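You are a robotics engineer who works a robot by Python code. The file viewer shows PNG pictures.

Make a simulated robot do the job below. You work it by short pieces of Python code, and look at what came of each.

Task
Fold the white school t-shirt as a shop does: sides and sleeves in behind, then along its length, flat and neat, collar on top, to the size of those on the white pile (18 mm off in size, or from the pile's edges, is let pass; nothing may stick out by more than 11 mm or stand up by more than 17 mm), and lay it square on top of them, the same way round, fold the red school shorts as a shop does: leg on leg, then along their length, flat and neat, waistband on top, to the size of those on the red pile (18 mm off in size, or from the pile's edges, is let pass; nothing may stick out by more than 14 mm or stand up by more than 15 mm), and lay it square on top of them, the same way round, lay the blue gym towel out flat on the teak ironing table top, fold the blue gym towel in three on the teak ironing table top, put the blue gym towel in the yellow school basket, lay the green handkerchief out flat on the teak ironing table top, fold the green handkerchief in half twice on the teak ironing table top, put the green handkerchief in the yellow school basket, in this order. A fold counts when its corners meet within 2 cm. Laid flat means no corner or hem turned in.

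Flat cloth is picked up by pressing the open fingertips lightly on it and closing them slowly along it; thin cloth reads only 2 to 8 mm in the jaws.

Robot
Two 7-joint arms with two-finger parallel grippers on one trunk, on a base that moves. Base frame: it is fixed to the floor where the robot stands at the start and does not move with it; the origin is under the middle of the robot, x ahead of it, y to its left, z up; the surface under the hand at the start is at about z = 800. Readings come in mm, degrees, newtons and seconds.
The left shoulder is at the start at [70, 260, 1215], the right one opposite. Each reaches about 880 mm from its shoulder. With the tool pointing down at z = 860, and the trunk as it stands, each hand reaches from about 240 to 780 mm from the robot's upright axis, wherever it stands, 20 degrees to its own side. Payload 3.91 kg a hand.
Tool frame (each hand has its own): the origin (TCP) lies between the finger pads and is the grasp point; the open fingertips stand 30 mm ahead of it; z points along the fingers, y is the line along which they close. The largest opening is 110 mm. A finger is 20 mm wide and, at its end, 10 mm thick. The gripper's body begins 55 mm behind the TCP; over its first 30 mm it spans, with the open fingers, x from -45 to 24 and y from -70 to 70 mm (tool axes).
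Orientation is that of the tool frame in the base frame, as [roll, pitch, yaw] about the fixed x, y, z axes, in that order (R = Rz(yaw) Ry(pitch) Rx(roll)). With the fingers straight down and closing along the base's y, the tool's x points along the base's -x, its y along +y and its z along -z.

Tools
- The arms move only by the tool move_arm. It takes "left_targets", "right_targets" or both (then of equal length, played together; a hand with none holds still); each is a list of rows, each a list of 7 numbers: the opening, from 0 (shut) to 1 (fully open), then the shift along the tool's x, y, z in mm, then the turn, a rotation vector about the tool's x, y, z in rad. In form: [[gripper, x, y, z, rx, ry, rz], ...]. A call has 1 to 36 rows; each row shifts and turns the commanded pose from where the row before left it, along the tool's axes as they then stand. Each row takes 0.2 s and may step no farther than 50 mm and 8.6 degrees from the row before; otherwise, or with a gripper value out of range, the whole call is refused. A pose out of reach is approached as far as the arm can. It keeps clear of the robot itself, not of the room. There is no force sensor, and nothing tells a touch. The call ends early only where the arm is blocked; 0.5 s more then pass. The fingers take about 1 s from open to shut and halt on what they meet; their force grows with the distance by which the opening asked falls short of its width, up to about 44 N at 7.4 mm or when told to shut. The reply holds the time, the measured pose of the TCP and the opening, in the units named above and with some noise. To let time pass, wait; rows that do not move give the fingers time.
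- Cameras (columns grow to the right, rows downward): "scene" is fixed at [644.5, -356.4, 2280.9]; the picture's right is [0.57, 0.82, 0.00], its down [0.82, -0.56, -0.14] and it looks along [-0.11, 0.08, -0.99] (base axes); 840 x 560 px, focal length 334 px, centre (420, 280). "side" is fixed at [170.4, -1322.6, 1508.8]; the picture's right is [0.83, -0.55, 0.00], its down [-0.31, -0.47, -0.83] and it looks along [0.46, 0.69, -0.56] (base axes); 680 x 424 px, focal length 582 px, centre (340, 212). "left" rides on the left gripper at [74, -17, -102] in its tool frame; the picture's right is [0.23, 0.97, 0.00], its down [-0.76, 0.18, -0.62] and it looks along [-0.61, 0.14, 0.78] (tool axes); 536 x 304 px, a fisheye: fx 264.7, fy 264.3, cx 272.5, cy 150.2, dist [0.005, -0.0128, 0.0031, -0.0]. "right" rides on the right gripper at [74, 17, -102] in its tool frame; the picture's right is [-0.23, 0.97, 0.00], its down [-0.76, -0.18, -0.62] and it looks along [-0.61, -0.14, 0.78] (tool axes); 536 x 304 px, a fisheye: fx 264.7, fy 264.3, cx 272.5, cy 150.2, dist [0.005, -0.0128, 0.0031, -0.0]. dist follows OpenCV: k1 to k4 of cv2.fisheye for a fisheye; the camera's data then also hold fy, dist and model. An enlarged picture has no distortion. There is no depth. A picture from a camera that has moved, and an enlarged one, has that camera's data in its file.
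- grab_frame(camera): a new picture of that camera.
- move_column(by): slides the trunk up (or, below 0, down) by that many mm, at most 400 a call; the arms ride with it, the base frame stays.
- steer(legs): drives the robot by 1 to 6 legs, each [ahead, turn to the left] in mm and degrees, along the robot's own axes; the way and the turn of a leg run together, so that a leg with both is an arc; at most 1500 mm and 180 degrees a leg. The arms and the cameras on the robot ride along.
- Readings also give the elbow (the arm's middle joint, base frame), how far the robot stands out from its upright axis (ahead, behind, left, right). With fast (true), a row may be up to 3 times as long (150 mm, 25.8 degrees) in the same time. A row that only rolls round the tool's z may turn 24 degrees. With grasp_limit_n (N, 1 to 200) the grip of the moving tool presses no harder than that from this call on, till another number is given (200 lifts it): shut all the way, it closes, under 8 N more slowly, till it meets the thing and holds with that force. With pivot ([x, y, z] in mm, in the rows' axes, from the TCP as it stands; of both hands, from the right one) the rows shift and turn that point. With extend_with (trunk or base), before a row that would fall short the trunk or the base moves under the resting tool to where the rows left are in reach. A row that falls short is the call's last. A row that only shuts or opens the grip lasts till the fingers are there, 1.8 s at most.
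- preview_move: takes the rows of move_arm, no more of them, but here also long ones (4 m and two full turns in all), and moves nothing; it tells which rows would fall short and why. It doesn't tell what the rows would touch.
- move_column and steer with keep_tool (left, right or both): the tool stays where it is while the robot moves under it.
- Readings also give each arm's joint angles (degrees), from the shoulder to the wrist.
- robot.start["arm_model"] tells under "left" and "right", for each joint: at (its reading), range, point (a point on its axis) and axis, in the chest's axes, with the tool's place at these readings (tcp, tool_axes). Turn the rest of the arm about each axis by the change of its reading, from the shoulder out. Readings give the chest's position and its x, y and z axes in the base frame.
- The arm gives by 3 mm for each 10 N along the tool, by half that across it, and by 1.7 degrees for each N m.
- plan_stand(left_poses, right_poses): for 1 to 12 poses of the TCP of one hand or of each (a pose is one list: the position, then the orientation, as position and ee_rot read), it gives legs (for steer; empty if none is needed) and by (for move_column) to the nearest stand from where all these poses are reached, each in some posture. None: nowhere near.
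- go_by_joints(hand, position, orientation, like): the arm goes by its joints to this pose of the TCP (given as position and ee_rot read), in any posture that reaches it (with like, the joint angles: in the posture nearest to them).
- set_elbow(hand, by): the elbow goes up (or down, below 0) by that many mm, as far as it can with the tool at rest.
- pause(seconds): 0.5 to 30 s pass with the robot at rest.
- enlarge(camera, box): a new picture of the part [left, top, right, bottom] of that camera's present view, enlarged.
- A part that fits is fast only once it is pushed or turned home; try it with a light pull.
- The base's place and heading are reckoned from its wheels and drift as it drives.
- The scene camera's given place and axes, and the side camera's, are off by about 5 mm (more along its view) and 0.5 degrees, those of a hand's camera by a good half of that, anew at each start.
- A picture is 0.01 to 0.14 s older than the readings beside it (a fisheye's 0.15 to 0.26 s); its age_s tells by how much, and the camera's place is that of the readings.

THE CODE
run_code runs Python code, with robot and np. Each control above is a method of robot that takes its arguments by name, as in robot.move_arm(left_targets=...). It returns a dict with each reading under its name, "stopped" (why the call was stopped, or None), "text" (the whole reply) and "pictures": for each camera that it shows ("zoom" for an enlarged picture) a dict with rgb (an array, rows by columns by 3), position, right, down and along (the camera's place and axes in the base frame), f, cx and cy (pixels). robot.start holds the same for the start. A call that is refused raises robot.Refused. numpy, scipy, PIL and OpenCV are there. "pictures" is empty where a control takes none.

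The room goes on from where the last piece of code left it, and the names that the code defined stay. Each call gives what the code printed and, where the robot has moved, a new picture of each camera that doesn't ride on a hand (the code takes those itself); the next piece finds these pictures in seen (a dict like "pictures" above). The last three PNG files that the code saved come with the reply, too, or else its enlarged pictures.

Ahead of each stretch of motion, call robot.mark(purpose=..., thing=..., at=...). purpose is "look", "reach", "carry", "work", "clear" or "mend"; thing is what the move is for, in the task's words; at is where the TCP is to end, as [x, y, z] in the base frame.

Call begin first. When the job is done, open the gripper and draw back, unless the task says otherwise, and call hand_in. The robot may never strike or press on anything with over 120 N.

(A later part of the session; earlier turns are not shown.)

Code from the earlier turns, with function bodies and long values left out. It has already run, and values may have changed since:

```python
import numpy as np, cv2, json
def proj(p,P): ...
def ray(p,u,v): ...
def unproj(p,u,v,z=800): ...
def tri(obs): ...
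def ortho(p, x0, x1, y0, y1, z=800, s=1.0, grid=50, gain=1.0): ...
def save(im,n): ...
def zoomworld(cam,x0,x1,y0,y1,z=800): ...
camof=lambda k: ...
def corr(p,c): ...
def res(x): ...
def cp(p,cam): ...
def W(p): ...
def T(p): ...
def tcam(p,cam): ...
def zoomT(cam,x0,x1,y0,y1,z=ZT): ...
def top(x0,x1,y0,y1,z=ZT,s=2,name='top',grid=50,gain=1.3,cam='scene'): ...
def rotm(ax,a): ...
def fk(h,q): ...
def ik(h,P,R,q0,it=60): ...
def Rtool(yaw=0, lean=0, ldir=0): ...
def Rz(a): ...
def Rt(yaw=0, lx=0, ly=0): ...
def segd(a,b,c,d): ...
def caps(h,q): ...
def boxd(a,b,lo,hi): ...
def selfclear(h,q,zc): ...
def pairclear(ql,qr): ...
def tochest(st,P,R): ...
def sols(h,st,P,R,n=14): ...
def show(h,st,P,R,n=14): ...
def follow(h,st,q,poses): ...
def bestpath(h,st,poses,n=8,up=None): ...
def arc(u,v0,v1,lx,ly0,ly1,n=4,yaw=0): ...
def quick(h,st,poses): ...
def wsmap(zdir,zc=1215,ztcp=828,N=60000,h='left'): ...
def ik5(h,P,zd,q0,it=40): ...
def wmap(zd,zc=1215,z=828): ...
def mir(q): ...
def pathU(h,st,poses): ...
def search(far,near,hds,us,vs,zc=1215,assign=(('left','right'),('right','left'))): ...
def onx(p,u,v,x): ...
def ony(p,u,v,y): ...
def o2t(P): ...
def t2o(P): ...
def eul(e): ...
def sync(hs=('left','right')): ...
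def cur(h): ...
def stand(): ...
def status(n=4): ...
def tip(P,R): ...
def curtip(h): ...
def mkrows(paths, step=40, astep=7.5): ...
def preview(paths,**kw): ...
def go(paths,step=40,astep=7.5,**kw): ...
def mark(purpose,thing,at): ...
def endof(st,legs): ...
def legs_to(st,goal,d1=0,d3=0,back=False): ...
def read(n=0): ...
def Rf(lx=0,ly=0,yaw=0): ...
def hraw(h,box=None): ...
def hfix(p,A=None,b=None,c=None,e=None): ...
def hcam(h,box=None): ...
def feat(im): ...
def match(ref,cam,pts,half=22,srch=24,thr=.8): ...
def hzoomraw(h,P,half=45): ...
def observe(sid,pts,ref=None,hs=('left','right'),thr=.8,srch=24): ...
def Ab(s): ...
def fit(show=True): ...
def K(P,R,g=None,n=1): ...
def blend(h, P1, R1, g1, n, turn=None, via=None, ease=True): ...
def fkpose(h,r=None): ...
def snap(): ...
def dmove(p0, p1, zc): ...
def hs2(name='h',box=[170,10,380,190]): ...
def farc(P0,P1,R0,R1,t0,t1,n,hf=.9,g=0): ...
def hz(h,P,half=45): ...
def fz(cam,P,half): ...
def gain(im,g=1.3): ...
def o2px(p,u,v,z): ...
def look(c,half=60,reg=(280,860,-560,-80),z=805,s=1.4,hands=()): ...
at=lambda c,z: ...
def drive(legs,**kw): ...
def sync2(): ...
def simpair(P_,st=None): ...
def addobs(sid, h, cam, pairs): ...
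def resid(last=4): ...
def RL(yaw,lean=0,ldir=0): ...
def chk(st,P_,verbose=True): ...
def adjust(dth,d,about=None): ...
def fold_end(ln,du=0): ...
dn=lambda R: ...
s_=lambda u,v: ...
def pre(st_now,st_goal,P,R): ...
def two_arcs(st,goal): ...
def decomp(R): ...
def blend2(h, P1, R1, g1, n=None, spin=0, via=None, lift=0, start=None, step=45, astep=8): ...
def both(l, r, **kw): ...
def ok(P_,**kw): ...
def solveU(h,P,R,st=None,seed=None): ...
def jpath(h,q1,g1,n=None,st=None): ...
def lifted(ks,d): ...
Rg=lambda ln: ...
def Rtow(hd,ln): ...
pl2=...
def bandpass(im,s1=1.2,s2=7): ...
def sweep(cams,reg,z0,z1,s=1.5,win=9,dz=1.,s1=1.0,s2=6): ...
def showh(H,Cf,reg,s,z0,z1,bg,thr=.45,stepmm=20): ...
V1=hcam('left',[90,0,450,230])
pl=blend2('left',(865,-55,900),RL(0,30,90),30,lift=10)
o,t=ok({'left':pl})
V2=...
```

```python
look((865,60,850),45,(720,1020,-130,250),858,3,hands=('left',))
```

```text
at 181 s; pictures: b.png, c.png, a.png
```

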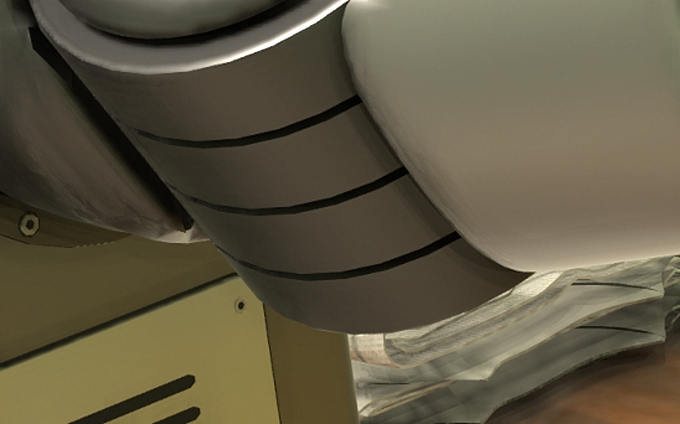

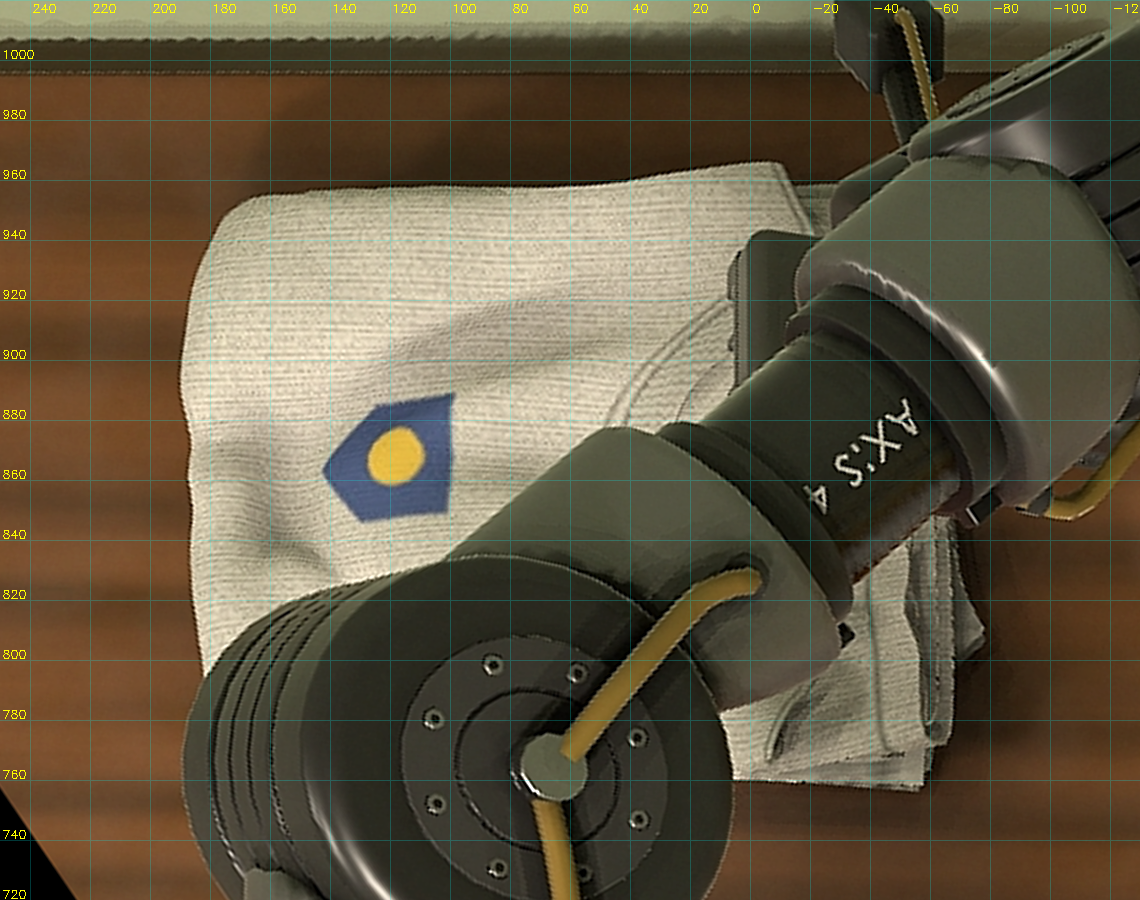

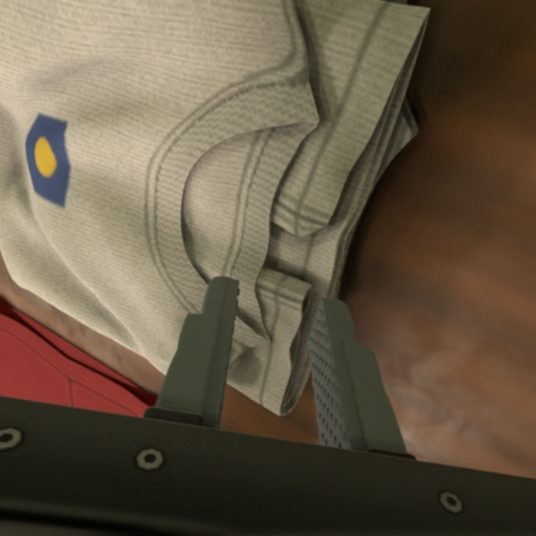

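```python
p=hz('left',(862,-25,850),60)
reg=(790,930,-80,60)
ims=[ortho(q,*reg,850,4,20,1.2) for q in (V1,V2,p)]
save(np.hstack(ims),'a')
save(gain(p['rgb'],1.2),'b')
H,Cf=sweep([V1,V2],reg,830,875,s=3,win=7)
save(showh(H,Cf,reg,3,830,875,ortho(V2,*reg,850,3,0,1.2),stepmm=10),'c')
print(V1['position'],V2['position'],p['position'])
def lowk(Pl,L,g,n=1,yaw=0):
    R=RL(yaw,L,90);y=R[:,1]*np.sign(R[1,1]);return K(np.array(Pl,float)+y*g/2,R,g,n)
for L in(45,55,62): print(L,ok({'left':[lowk((861,-40,858),L,30),lowk((861,-10,846),L,30),lowk((861,-50,885),L,0)]}))
```

```text
[ 941.8   112.29 1044.9 ] [ 939.03 -104.77 1023.66] [ 939.03 -104.77 1023.66]
45 (False, 'left hand would fall short: row 5 (row 5: joint 3, 5 at its end (1 is at the shoulder); short by 20.0 mm and 1.0 degrees; the last pose is in reach with the trunk moved by 100.0 mm; with extend_with the robot looks for a place from which the rows are in reach)')
55 (False, 'left hand would fall short: row 3, 4 (row 3: joint 3, 5 at its end (1 is at the shoulder); short by 8.0 mm and 5.0 degrees; the last pose is in reach with the trunk moved by 50.0 mm; with extend_with the robot looks for a place from which the rows are in reach)')
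62 (False, 'left hand would fall short: row 3, 4, 5 (row 3: joint 3, 5 at its end (1 is at the shoulder); short by 8.0 mm and 6.0 degrees; the last pose is in reach with the trunk moved by 50.0 mm; with extend_with the robot looks for a place from which the rows are in reach)')
at 181 s; pictures: scene, side, a.png, b.png, c.png
```

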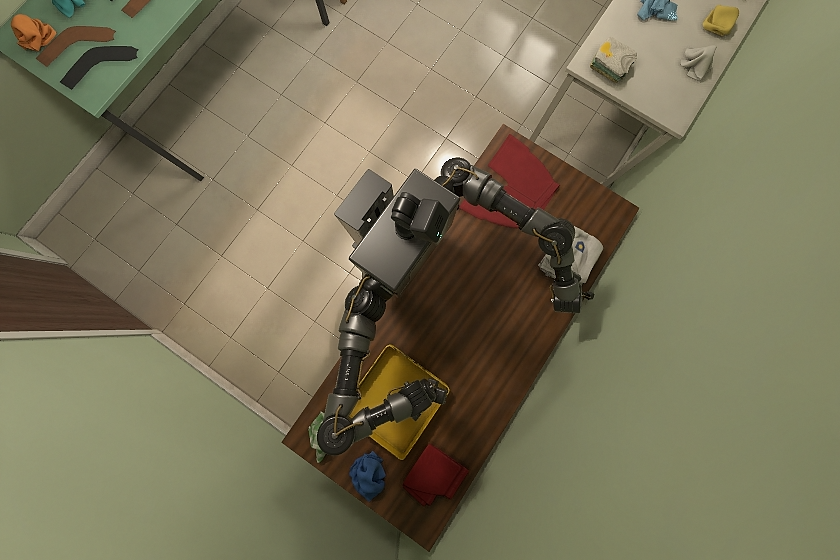

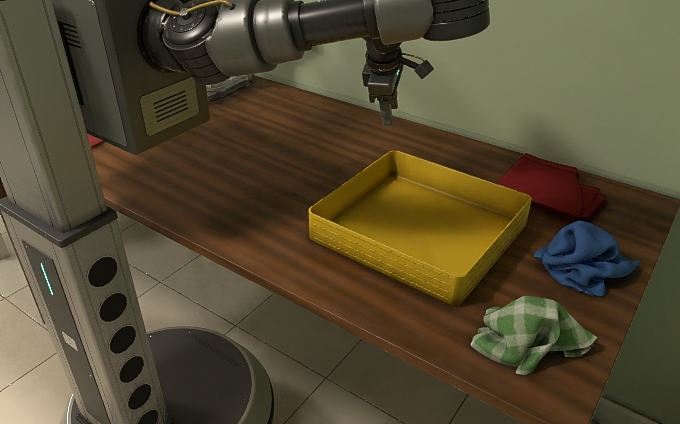

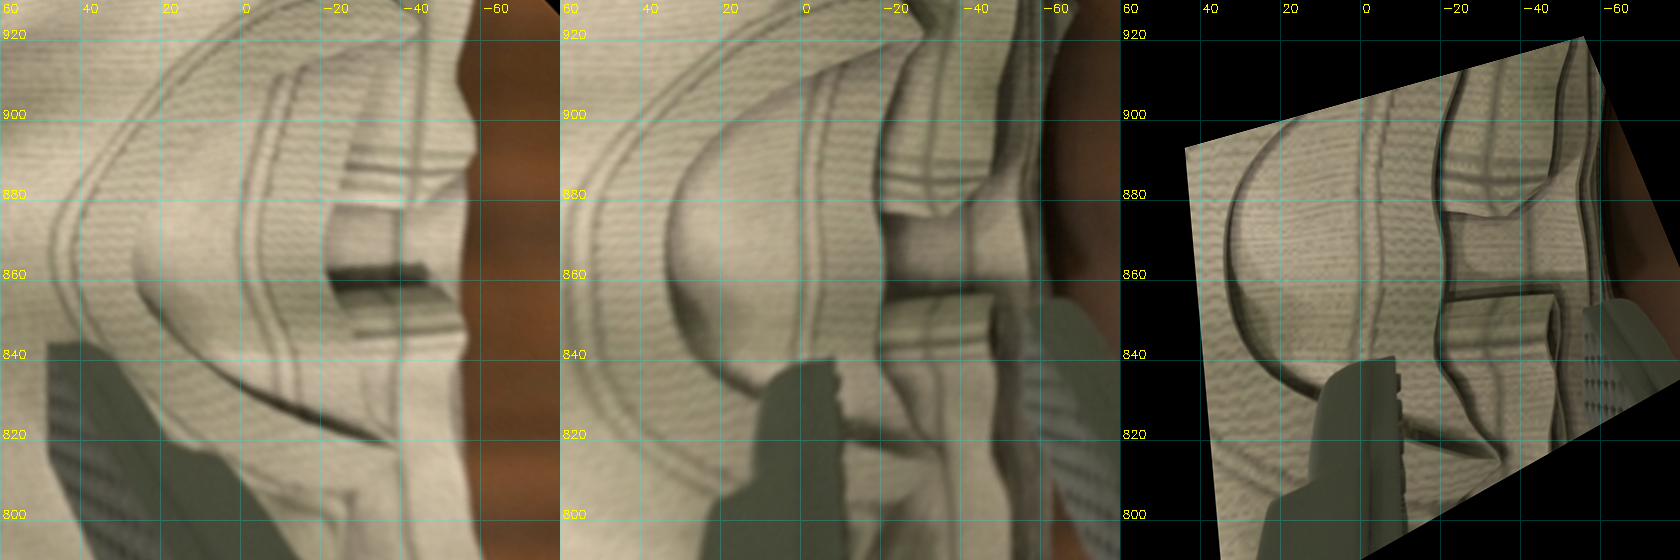

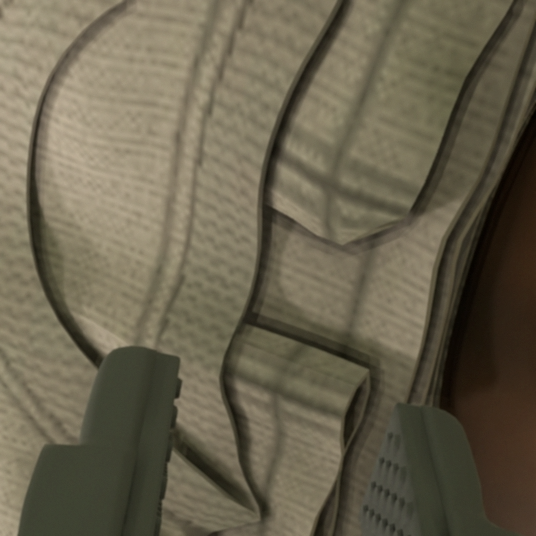

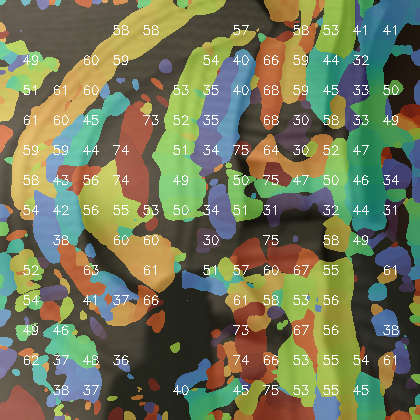

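```python
R0=RL(0,3,90)
mark('reach','white school t-shirt',(867,-8,875))
P_={'left':blend2('left',(867,-8,866),R0,36,n=5)+[K((867,-8,852),R0,36),K((867,-8,845),R0,36)]}
print(ok(P_))
go(P_);status()
save(gain(hz('left',(867,-8,850),60)['rgb'],1.2),'a')
```

```text
(True, 'every row is in reach')
left tcp [867.6  -8.3 875.8] err [0.6 1.3 0.8] rerr 0.3 gap 35.3 q [  96   26 -125   64  -65   16  -48] elb [ 657.   53. 1230.]
right tcp [ 663.6 -726.3 1009.5] err [ 0.3 -1.4 -0.9] rerr 0.0 gap 39.9 q [ 123   65 -121  134  -69   -8   47] elb [ 454. -937. 1296.]
t 182.4 stand [ 230.4 -341.3   -0.8 1212.1]
at 182 s; pictures: scene, side, a.png
```

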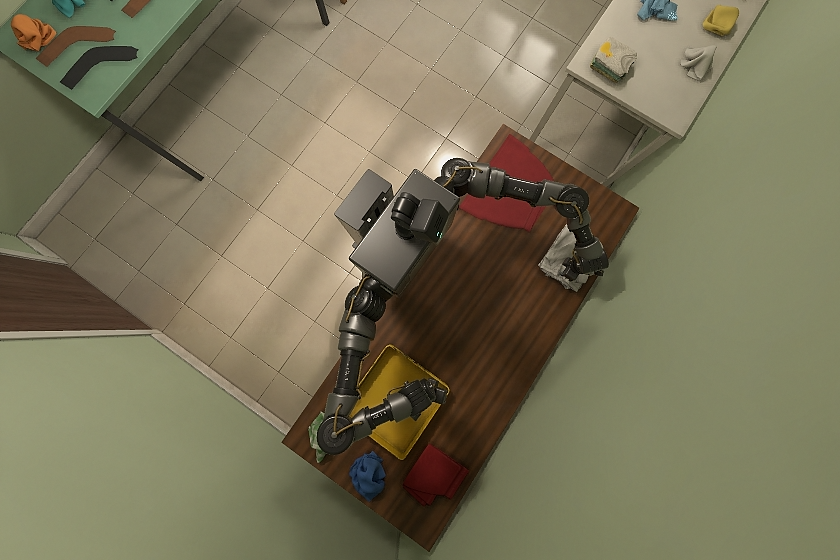

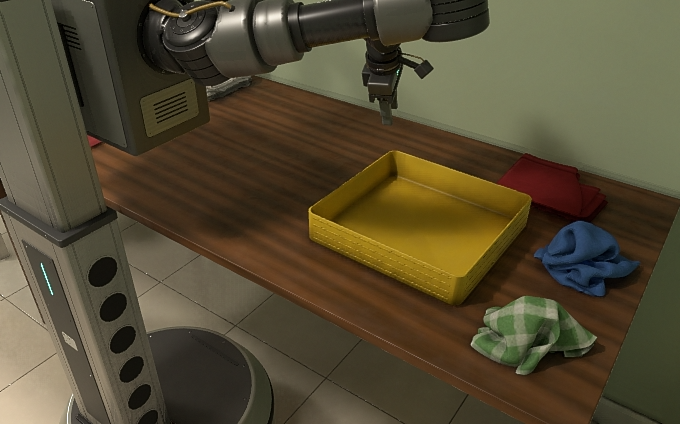

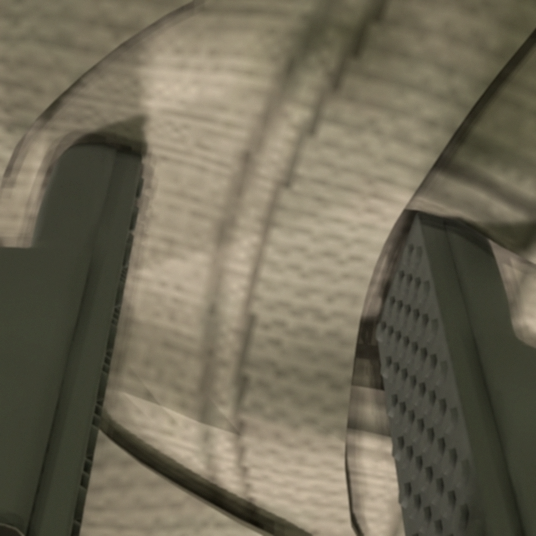

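```python
a0=hcam('left',[130,0,410,200])
mark('work','white school t-shirt',(867,0,875))
go({'left':[K((867,-8,843.5),R0,36)]+[K((867,8-g/2+2*g/36,843.5),R0,g) for g in (32,28,24,20,17)]});status()
save(gain(hz('left',(867,0,850),60)['rgb'],1.2),'b');save(np.hstack([a0['rgb'],hcam('left',[130,0,410,200])['rgb']]),'a')
```

```text
left tcp [867.   -3.7 874.9] err [-0.  -2.6  1.4] rerr 0.3 gap 16.5 q [  96   26 -125   63  -64   17  -50] elb [ 656.   53. 1230.]
right tcp [ 663.4 -726.9 1009.2] err [ 0.2 -2.  -1.2] rerr 0.0 gap 39.9 q [ 123   65 -121  134  -69   -8   47] elb [ 454. -937. 1296.]
t 183.8 stand [ 229.6 -342.    -0.8 1211.1]
at 184 s; pictures: scene, side, b.png, a.png
```

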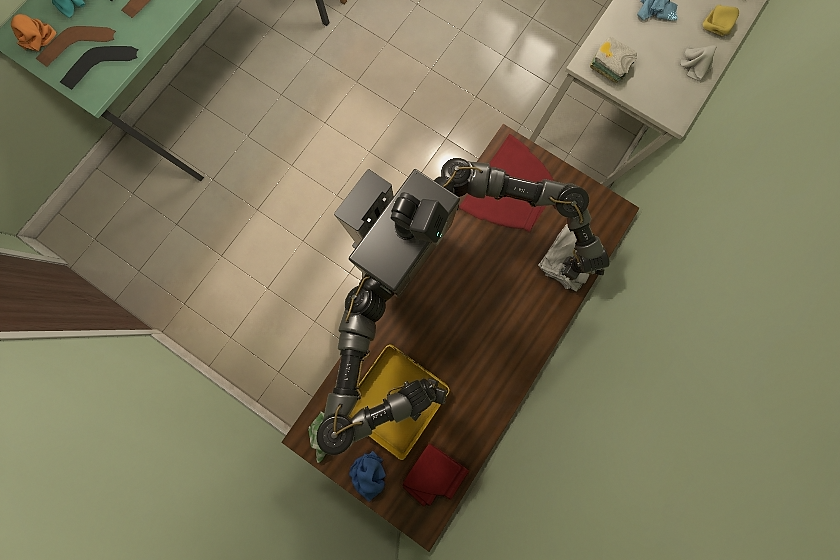

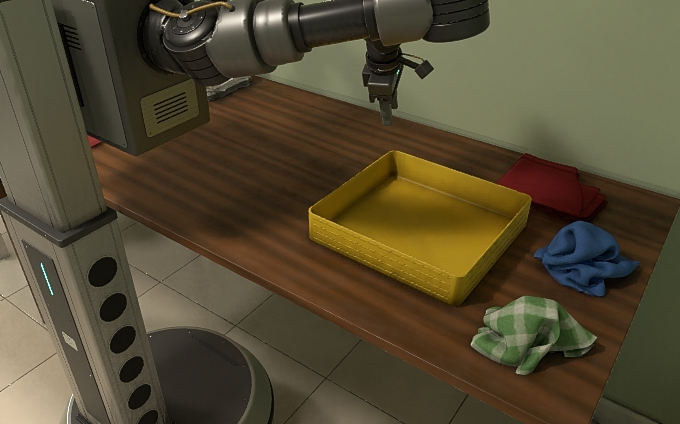

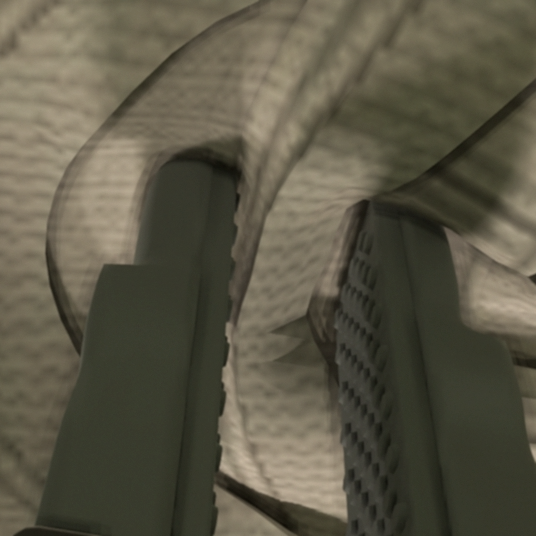

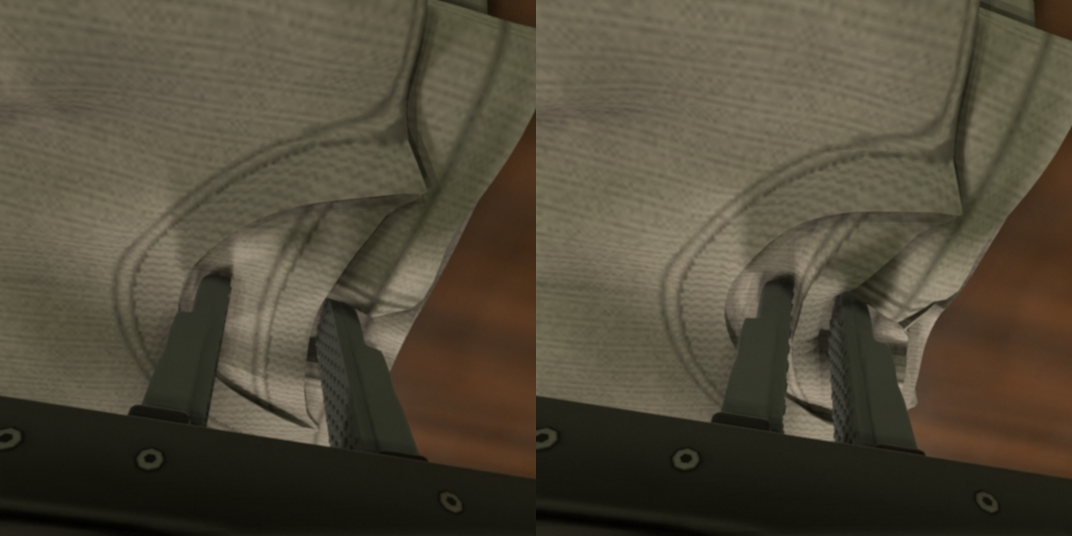

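```python
go({'left':[K((867,1.5,844.5),R0,12),K((867,2.5,845.5),R0,7),K((867,3,846.5),R0,2),K((867,3,847),R0,0,2),K((867,1,856),R0,0),K((867,-2,866),R0,0)]});status()
save(gain(hz('left',(867,-10,855),70)['rgb'],1.2),'b');save(hcam('left',[130,0,410,200])['rgb'],'a')
save(gain(fz('side',(865,-10,850),35)['rgb']),'c')
```

```text
left tcp [866.6  -4.7 896. ] err [-0.4 -1.1  0. ] rerr 0.3 gap 3.6 q [  98   26 -124   65  -66   17  -49] elb [ 657.   60. 1246.]
right tcp [ 663.8 -726.5 1009.2] err [ 0.6 -1.6 -1.2] rerr 0.0 gap 39.9 q [ 123   65 -121  134  -69   -8   47] elb [ 454. -937. 1296.]
t 185.8 stand [ 230.1 -341.6   -0.8 1211.1]
at 186 s; pictures: scene, side, b.png, a.png, c.png
```

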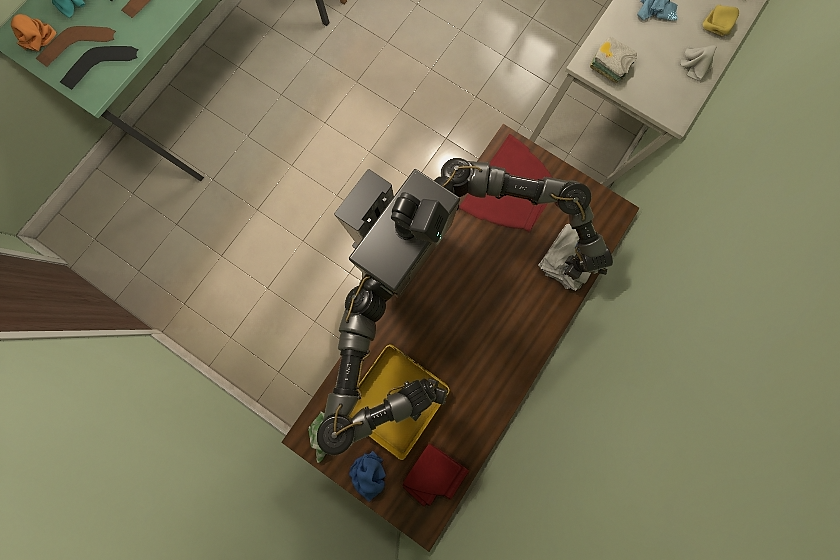

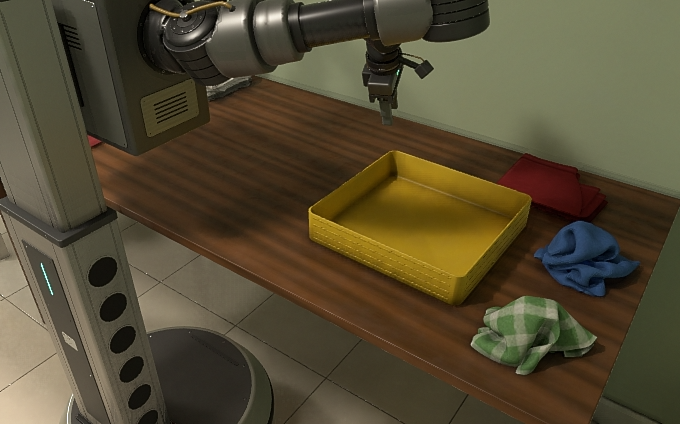

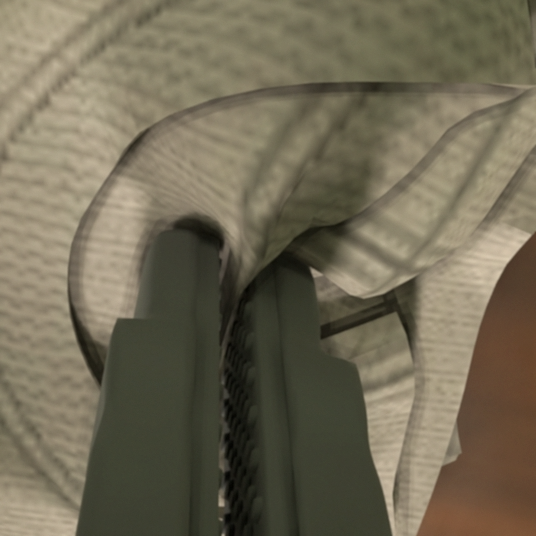

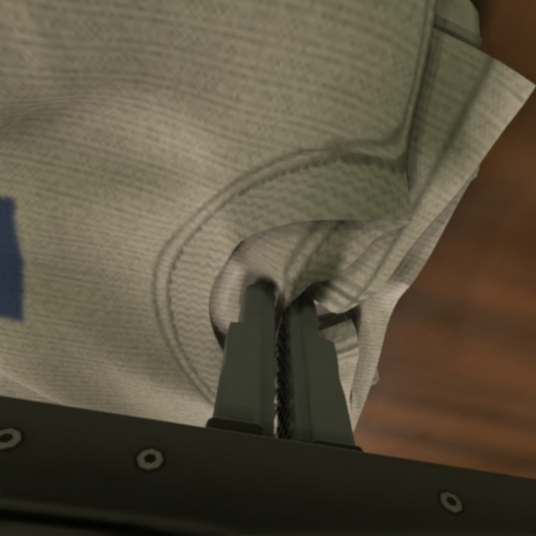

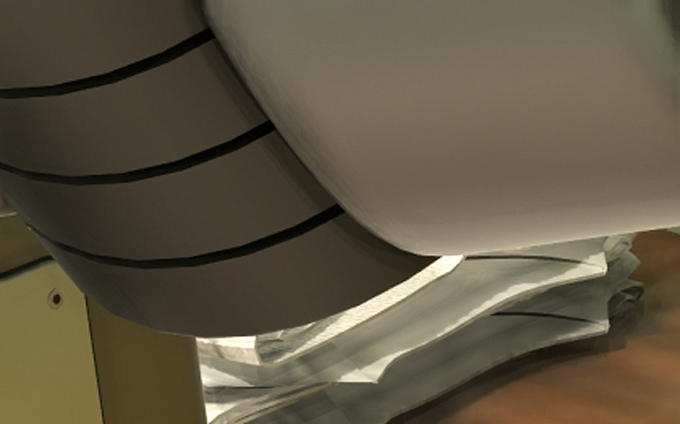

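```python
a0=hcam('left',[130,0,410,200])
go({'left':[K((867,-4,874),R0,0),K((867,-6,882),R0,0)]});status()
save(gain(hz('left',(867,-10,870),70)['rgb'],1.2),'b');save(np.hstack([a0['rgb'],hcam('left',[130,0,410,200])['rgb']]),'a')
p=zoomT('scene',720,1020,-130,250);save(ortho(p,720,1020,-130,250,858,3,20,1.3),'c')
```

```text
left tcp [867.3  -8.3 910.9] err [ 0.3 -0.7 -1.1] rerr 0.3 gap 3.6 q [ 100   26 -124   66  -68   18  -49] elb [ 654.   54. 1253.]
right tcp [ 663.8 -726.4 1009.3] err [ 0.6 -1.5 -1.1] rerr 0.0 gap 39.9 q [ 123   65 -121  134  -69   -8   47] elb [ 454. -937. 1296.]
t 186.5 stand [ 231.2 -341.4   -0.8 1213. ]
at 187 s; pictures: scene, side, b.png, a.png, c.png
```

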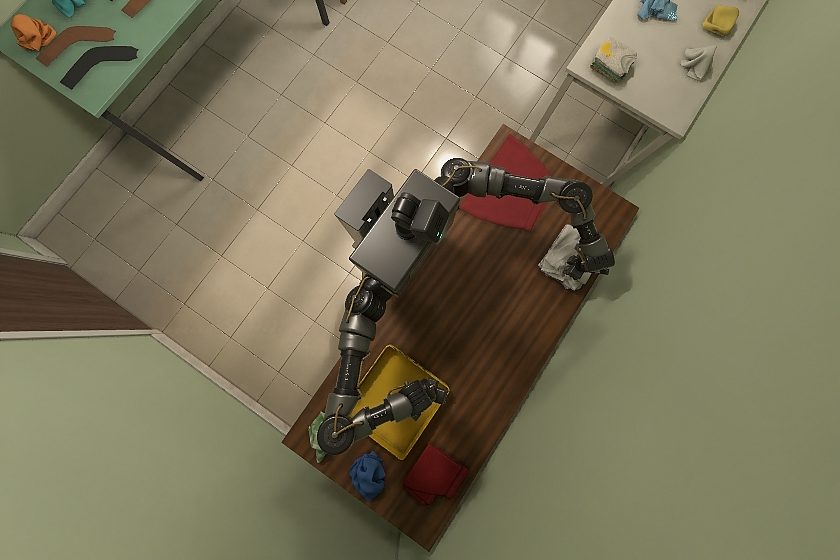

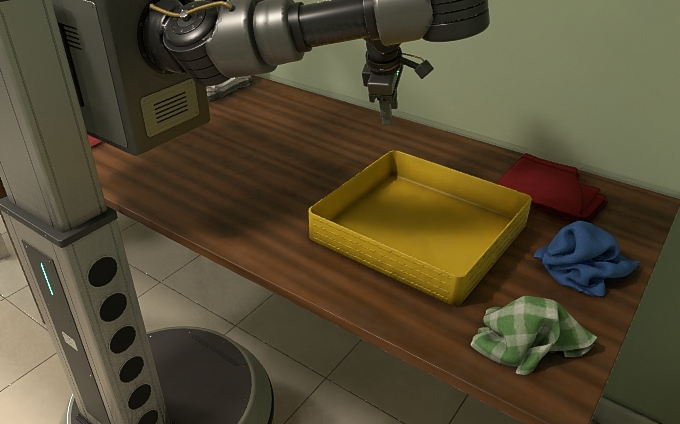

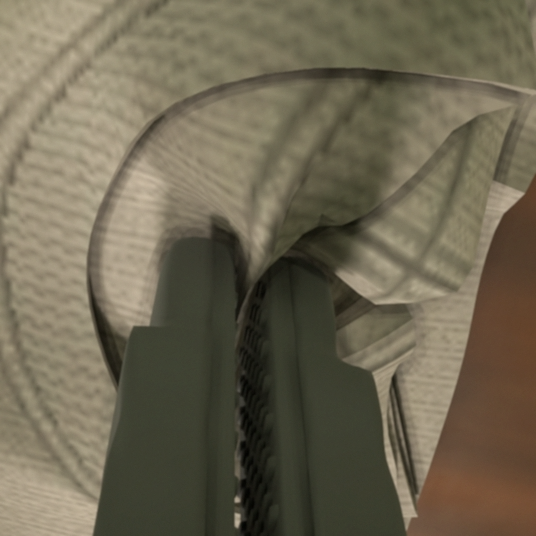

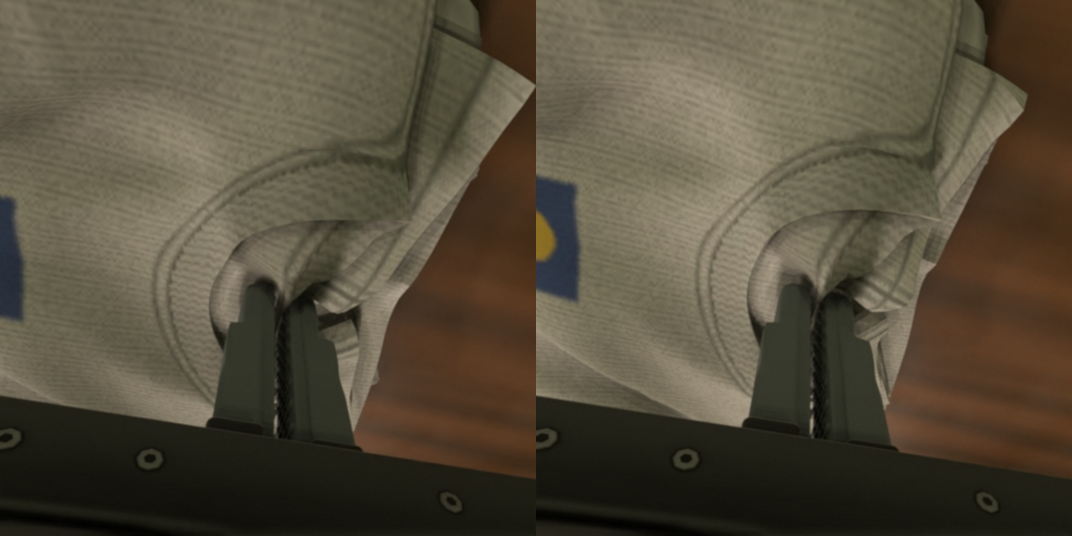

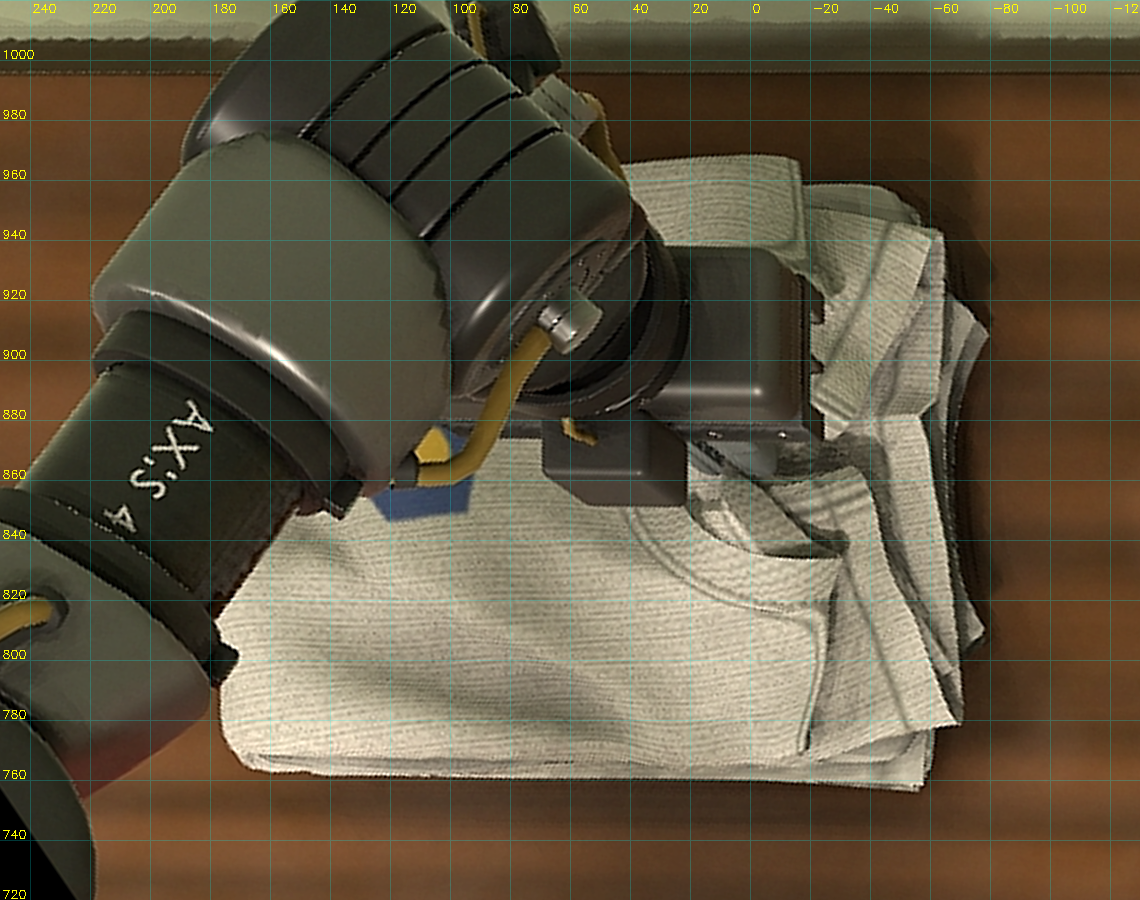

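```python
mark('mend','white school t-shirt',(867,-25,880))
vi=-2
go({'left':[K((867,-5,868),R0,0),K((867,-4,855),R0,0),K((867,-4,852),R0,6)]+[K((867,vi-g/2,z),R0,g) for g,z in((14,851.5),(22,851),(30,850.5),(38,850),(46,849.5))]});status()
save(gain(hz('left',(867,-25,850),80)['rgb'],1.2),'b');save(hcam('left',[130,0,410,200])['rgb'],'a')
p=zoomT('scene',720,1020,-130,250);save(ortho(p,720,1020,-130,250,858,3,20,1.3),'c')
```

```text
left tcp [867.2 -26.5 879. ] err [ 0.2  0.  -0.5] rerr 0.2 gap 46.2 q [  96   24 -123   65  -66   15  -47] elb [ 662.   45. 1231.]
right tcp [ 664.1 -726.2 1008.7] err [ 0.9 -1.3 -1.7] rerr 0.0 gap 39.9 q [ 123   65 -121  134  -69   -8   47] elb [ 454. -937. 1296.]
t 188.6 stand [ 231.4 -341.5   -0.8 1213. ]
at 189 s; pictures: scene, side, b.png, a.png, c.png
```

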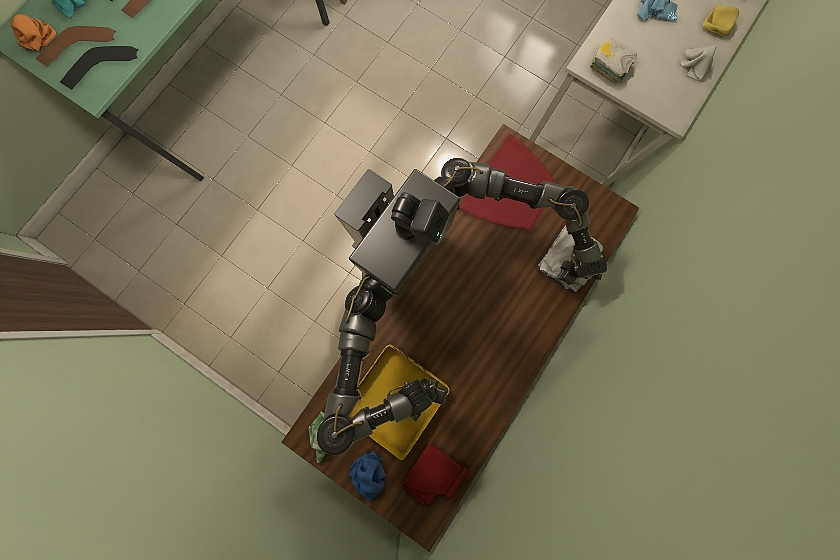

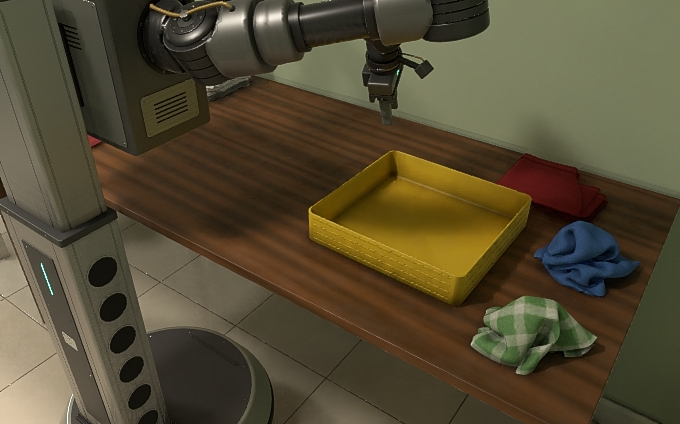

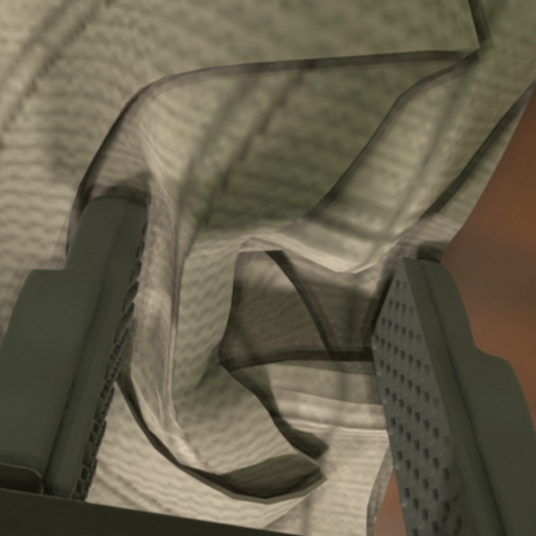

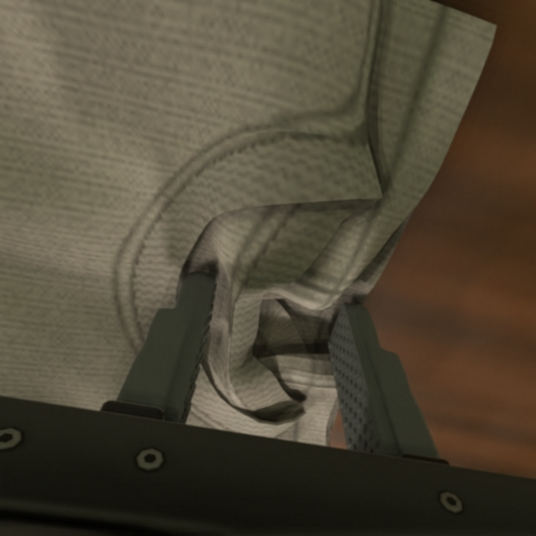

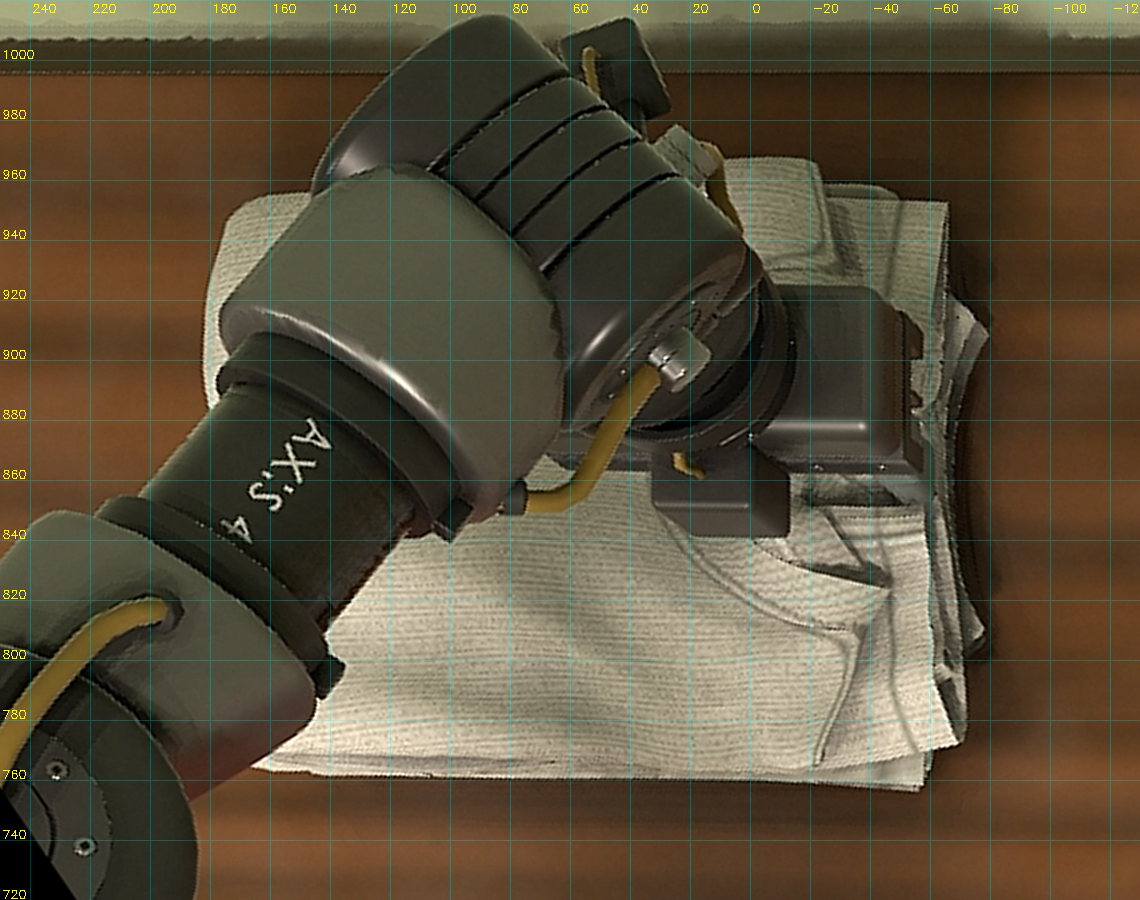

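```python
mark('work','white school t-shirt',(867,-35,875))
vo=-49
go({'left':[K((867,vo+23,845),R0,46)]+[K((867,vo+g/2,844.5),R0,g) for g in(42,38,34,30)]});status()
save(gain(hz('left',(867,-35,850),80)['rgb'],1.2),'b');save(hcam('left',[130,0,410,200])['rgb'],'a')
p=zoomT('scene',720,1020,-130,250);save(ortho(p,720,1020,-130,250,858,3,20,1.3),'c')
```

```text
left tcp [866.5 -35.6 875.3] err [-0.5 -0.   0.8] rerr 0.4 gap 29.3 q [  95   24 -123   65  -66   15  -46] elb [ 665.   38. 1228.]
right tcp [ 663.9 -726.  1008.8] err [ 0.7 -1.1 -1.6] rerr 0.0 gap 39.9 q [ 123   65 -121  134  -69   -8   47] elb [ 454. -937. 1296.]
t 189.8 stand [ 231.  -341.2   -0.8 1213. ]
at 190 s; pictures: scene, side, b.png, a.png, c.png
```

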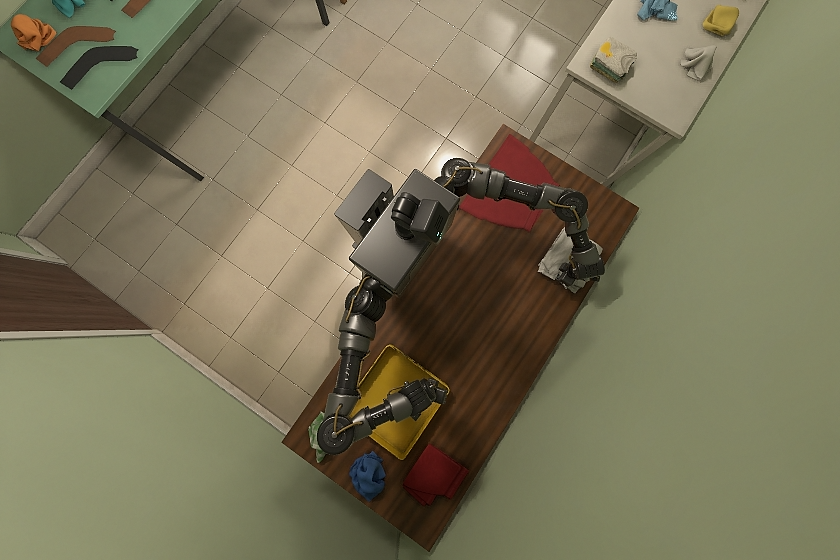

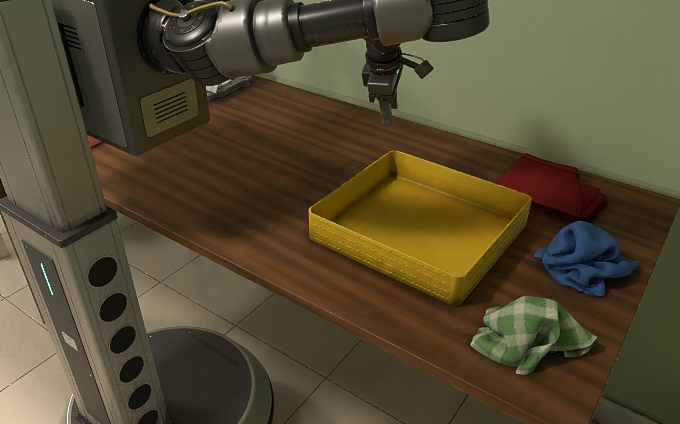

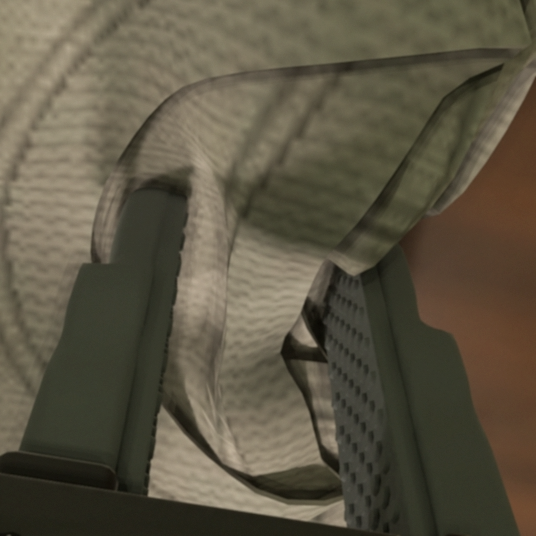

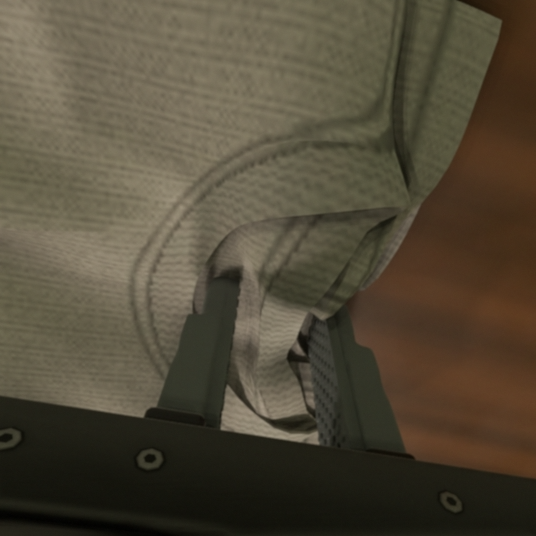

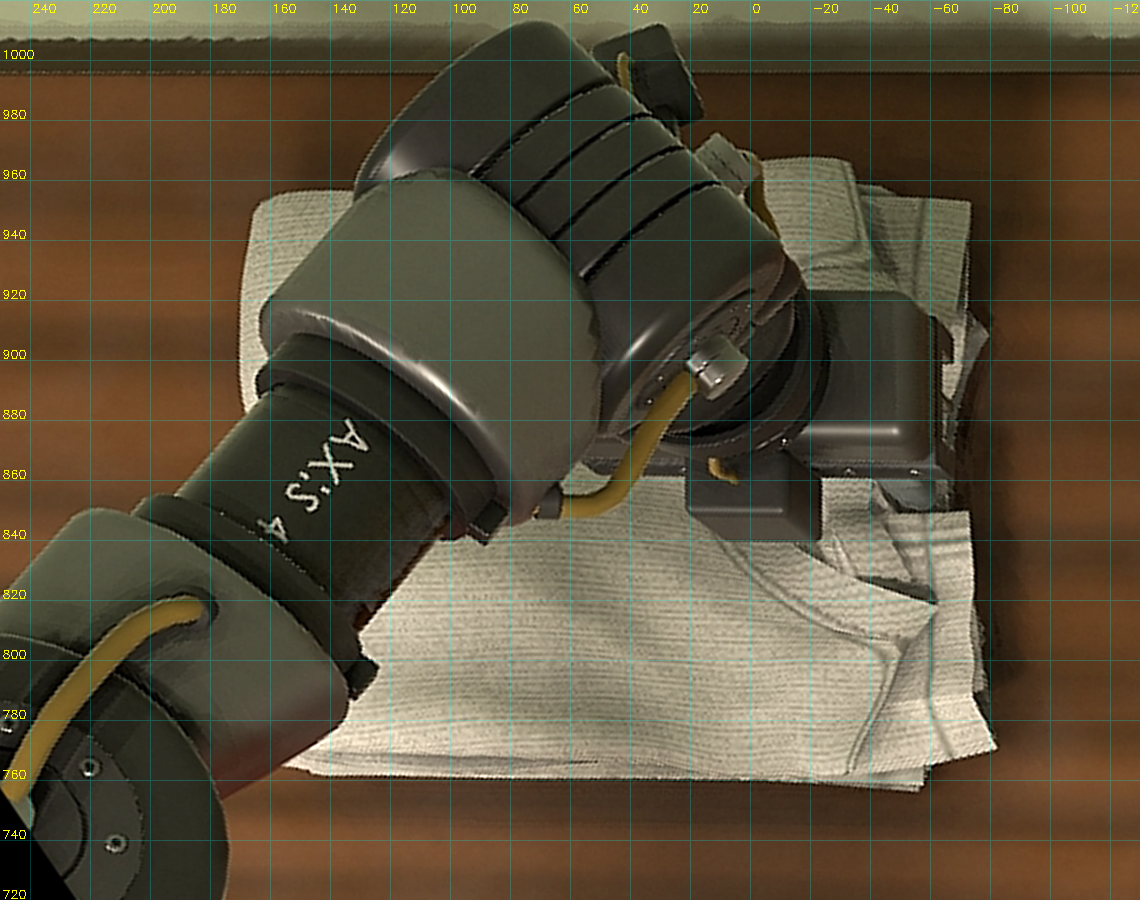

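```python
mark('work','white school t-shirt',(863,-24,885))
vi=-19
go({'left':[K((u,vi-g/2+d,z),R0,g) for u,g,z,d in((865.5,30,846.5,0),(864,26,848,0),(863,21,849.5,-.5),(863,16,851,-1))]});status()
save(gain(hz('left',(863,-30,855),70)['rgb'],1.2),'b');save(hcam('left',[130,0,410,200])['rgb'],'a')
```

```text
left tcp [863.1 -29.9 880.9] err [ 0.1 -0.3 -0.1] rerr 0.1 gap 16.4 q [  96   25 -123   67  -66   14  -46] elb [ 660.   48. 1235.]
right tcp [ 664.1 -726.2 1008.7] err [ 0.9 -1.3 -1.7] rerr 0.0 gap 39.9 q [ 123   65 -121  134  -69   -8   47] elb [ 454. -937. 1296.]
t 191.3 stand [ 231.4 -341.4   -0.8 1213. ]
at 191 s; pictures: scene, side, b.png, a.png
```

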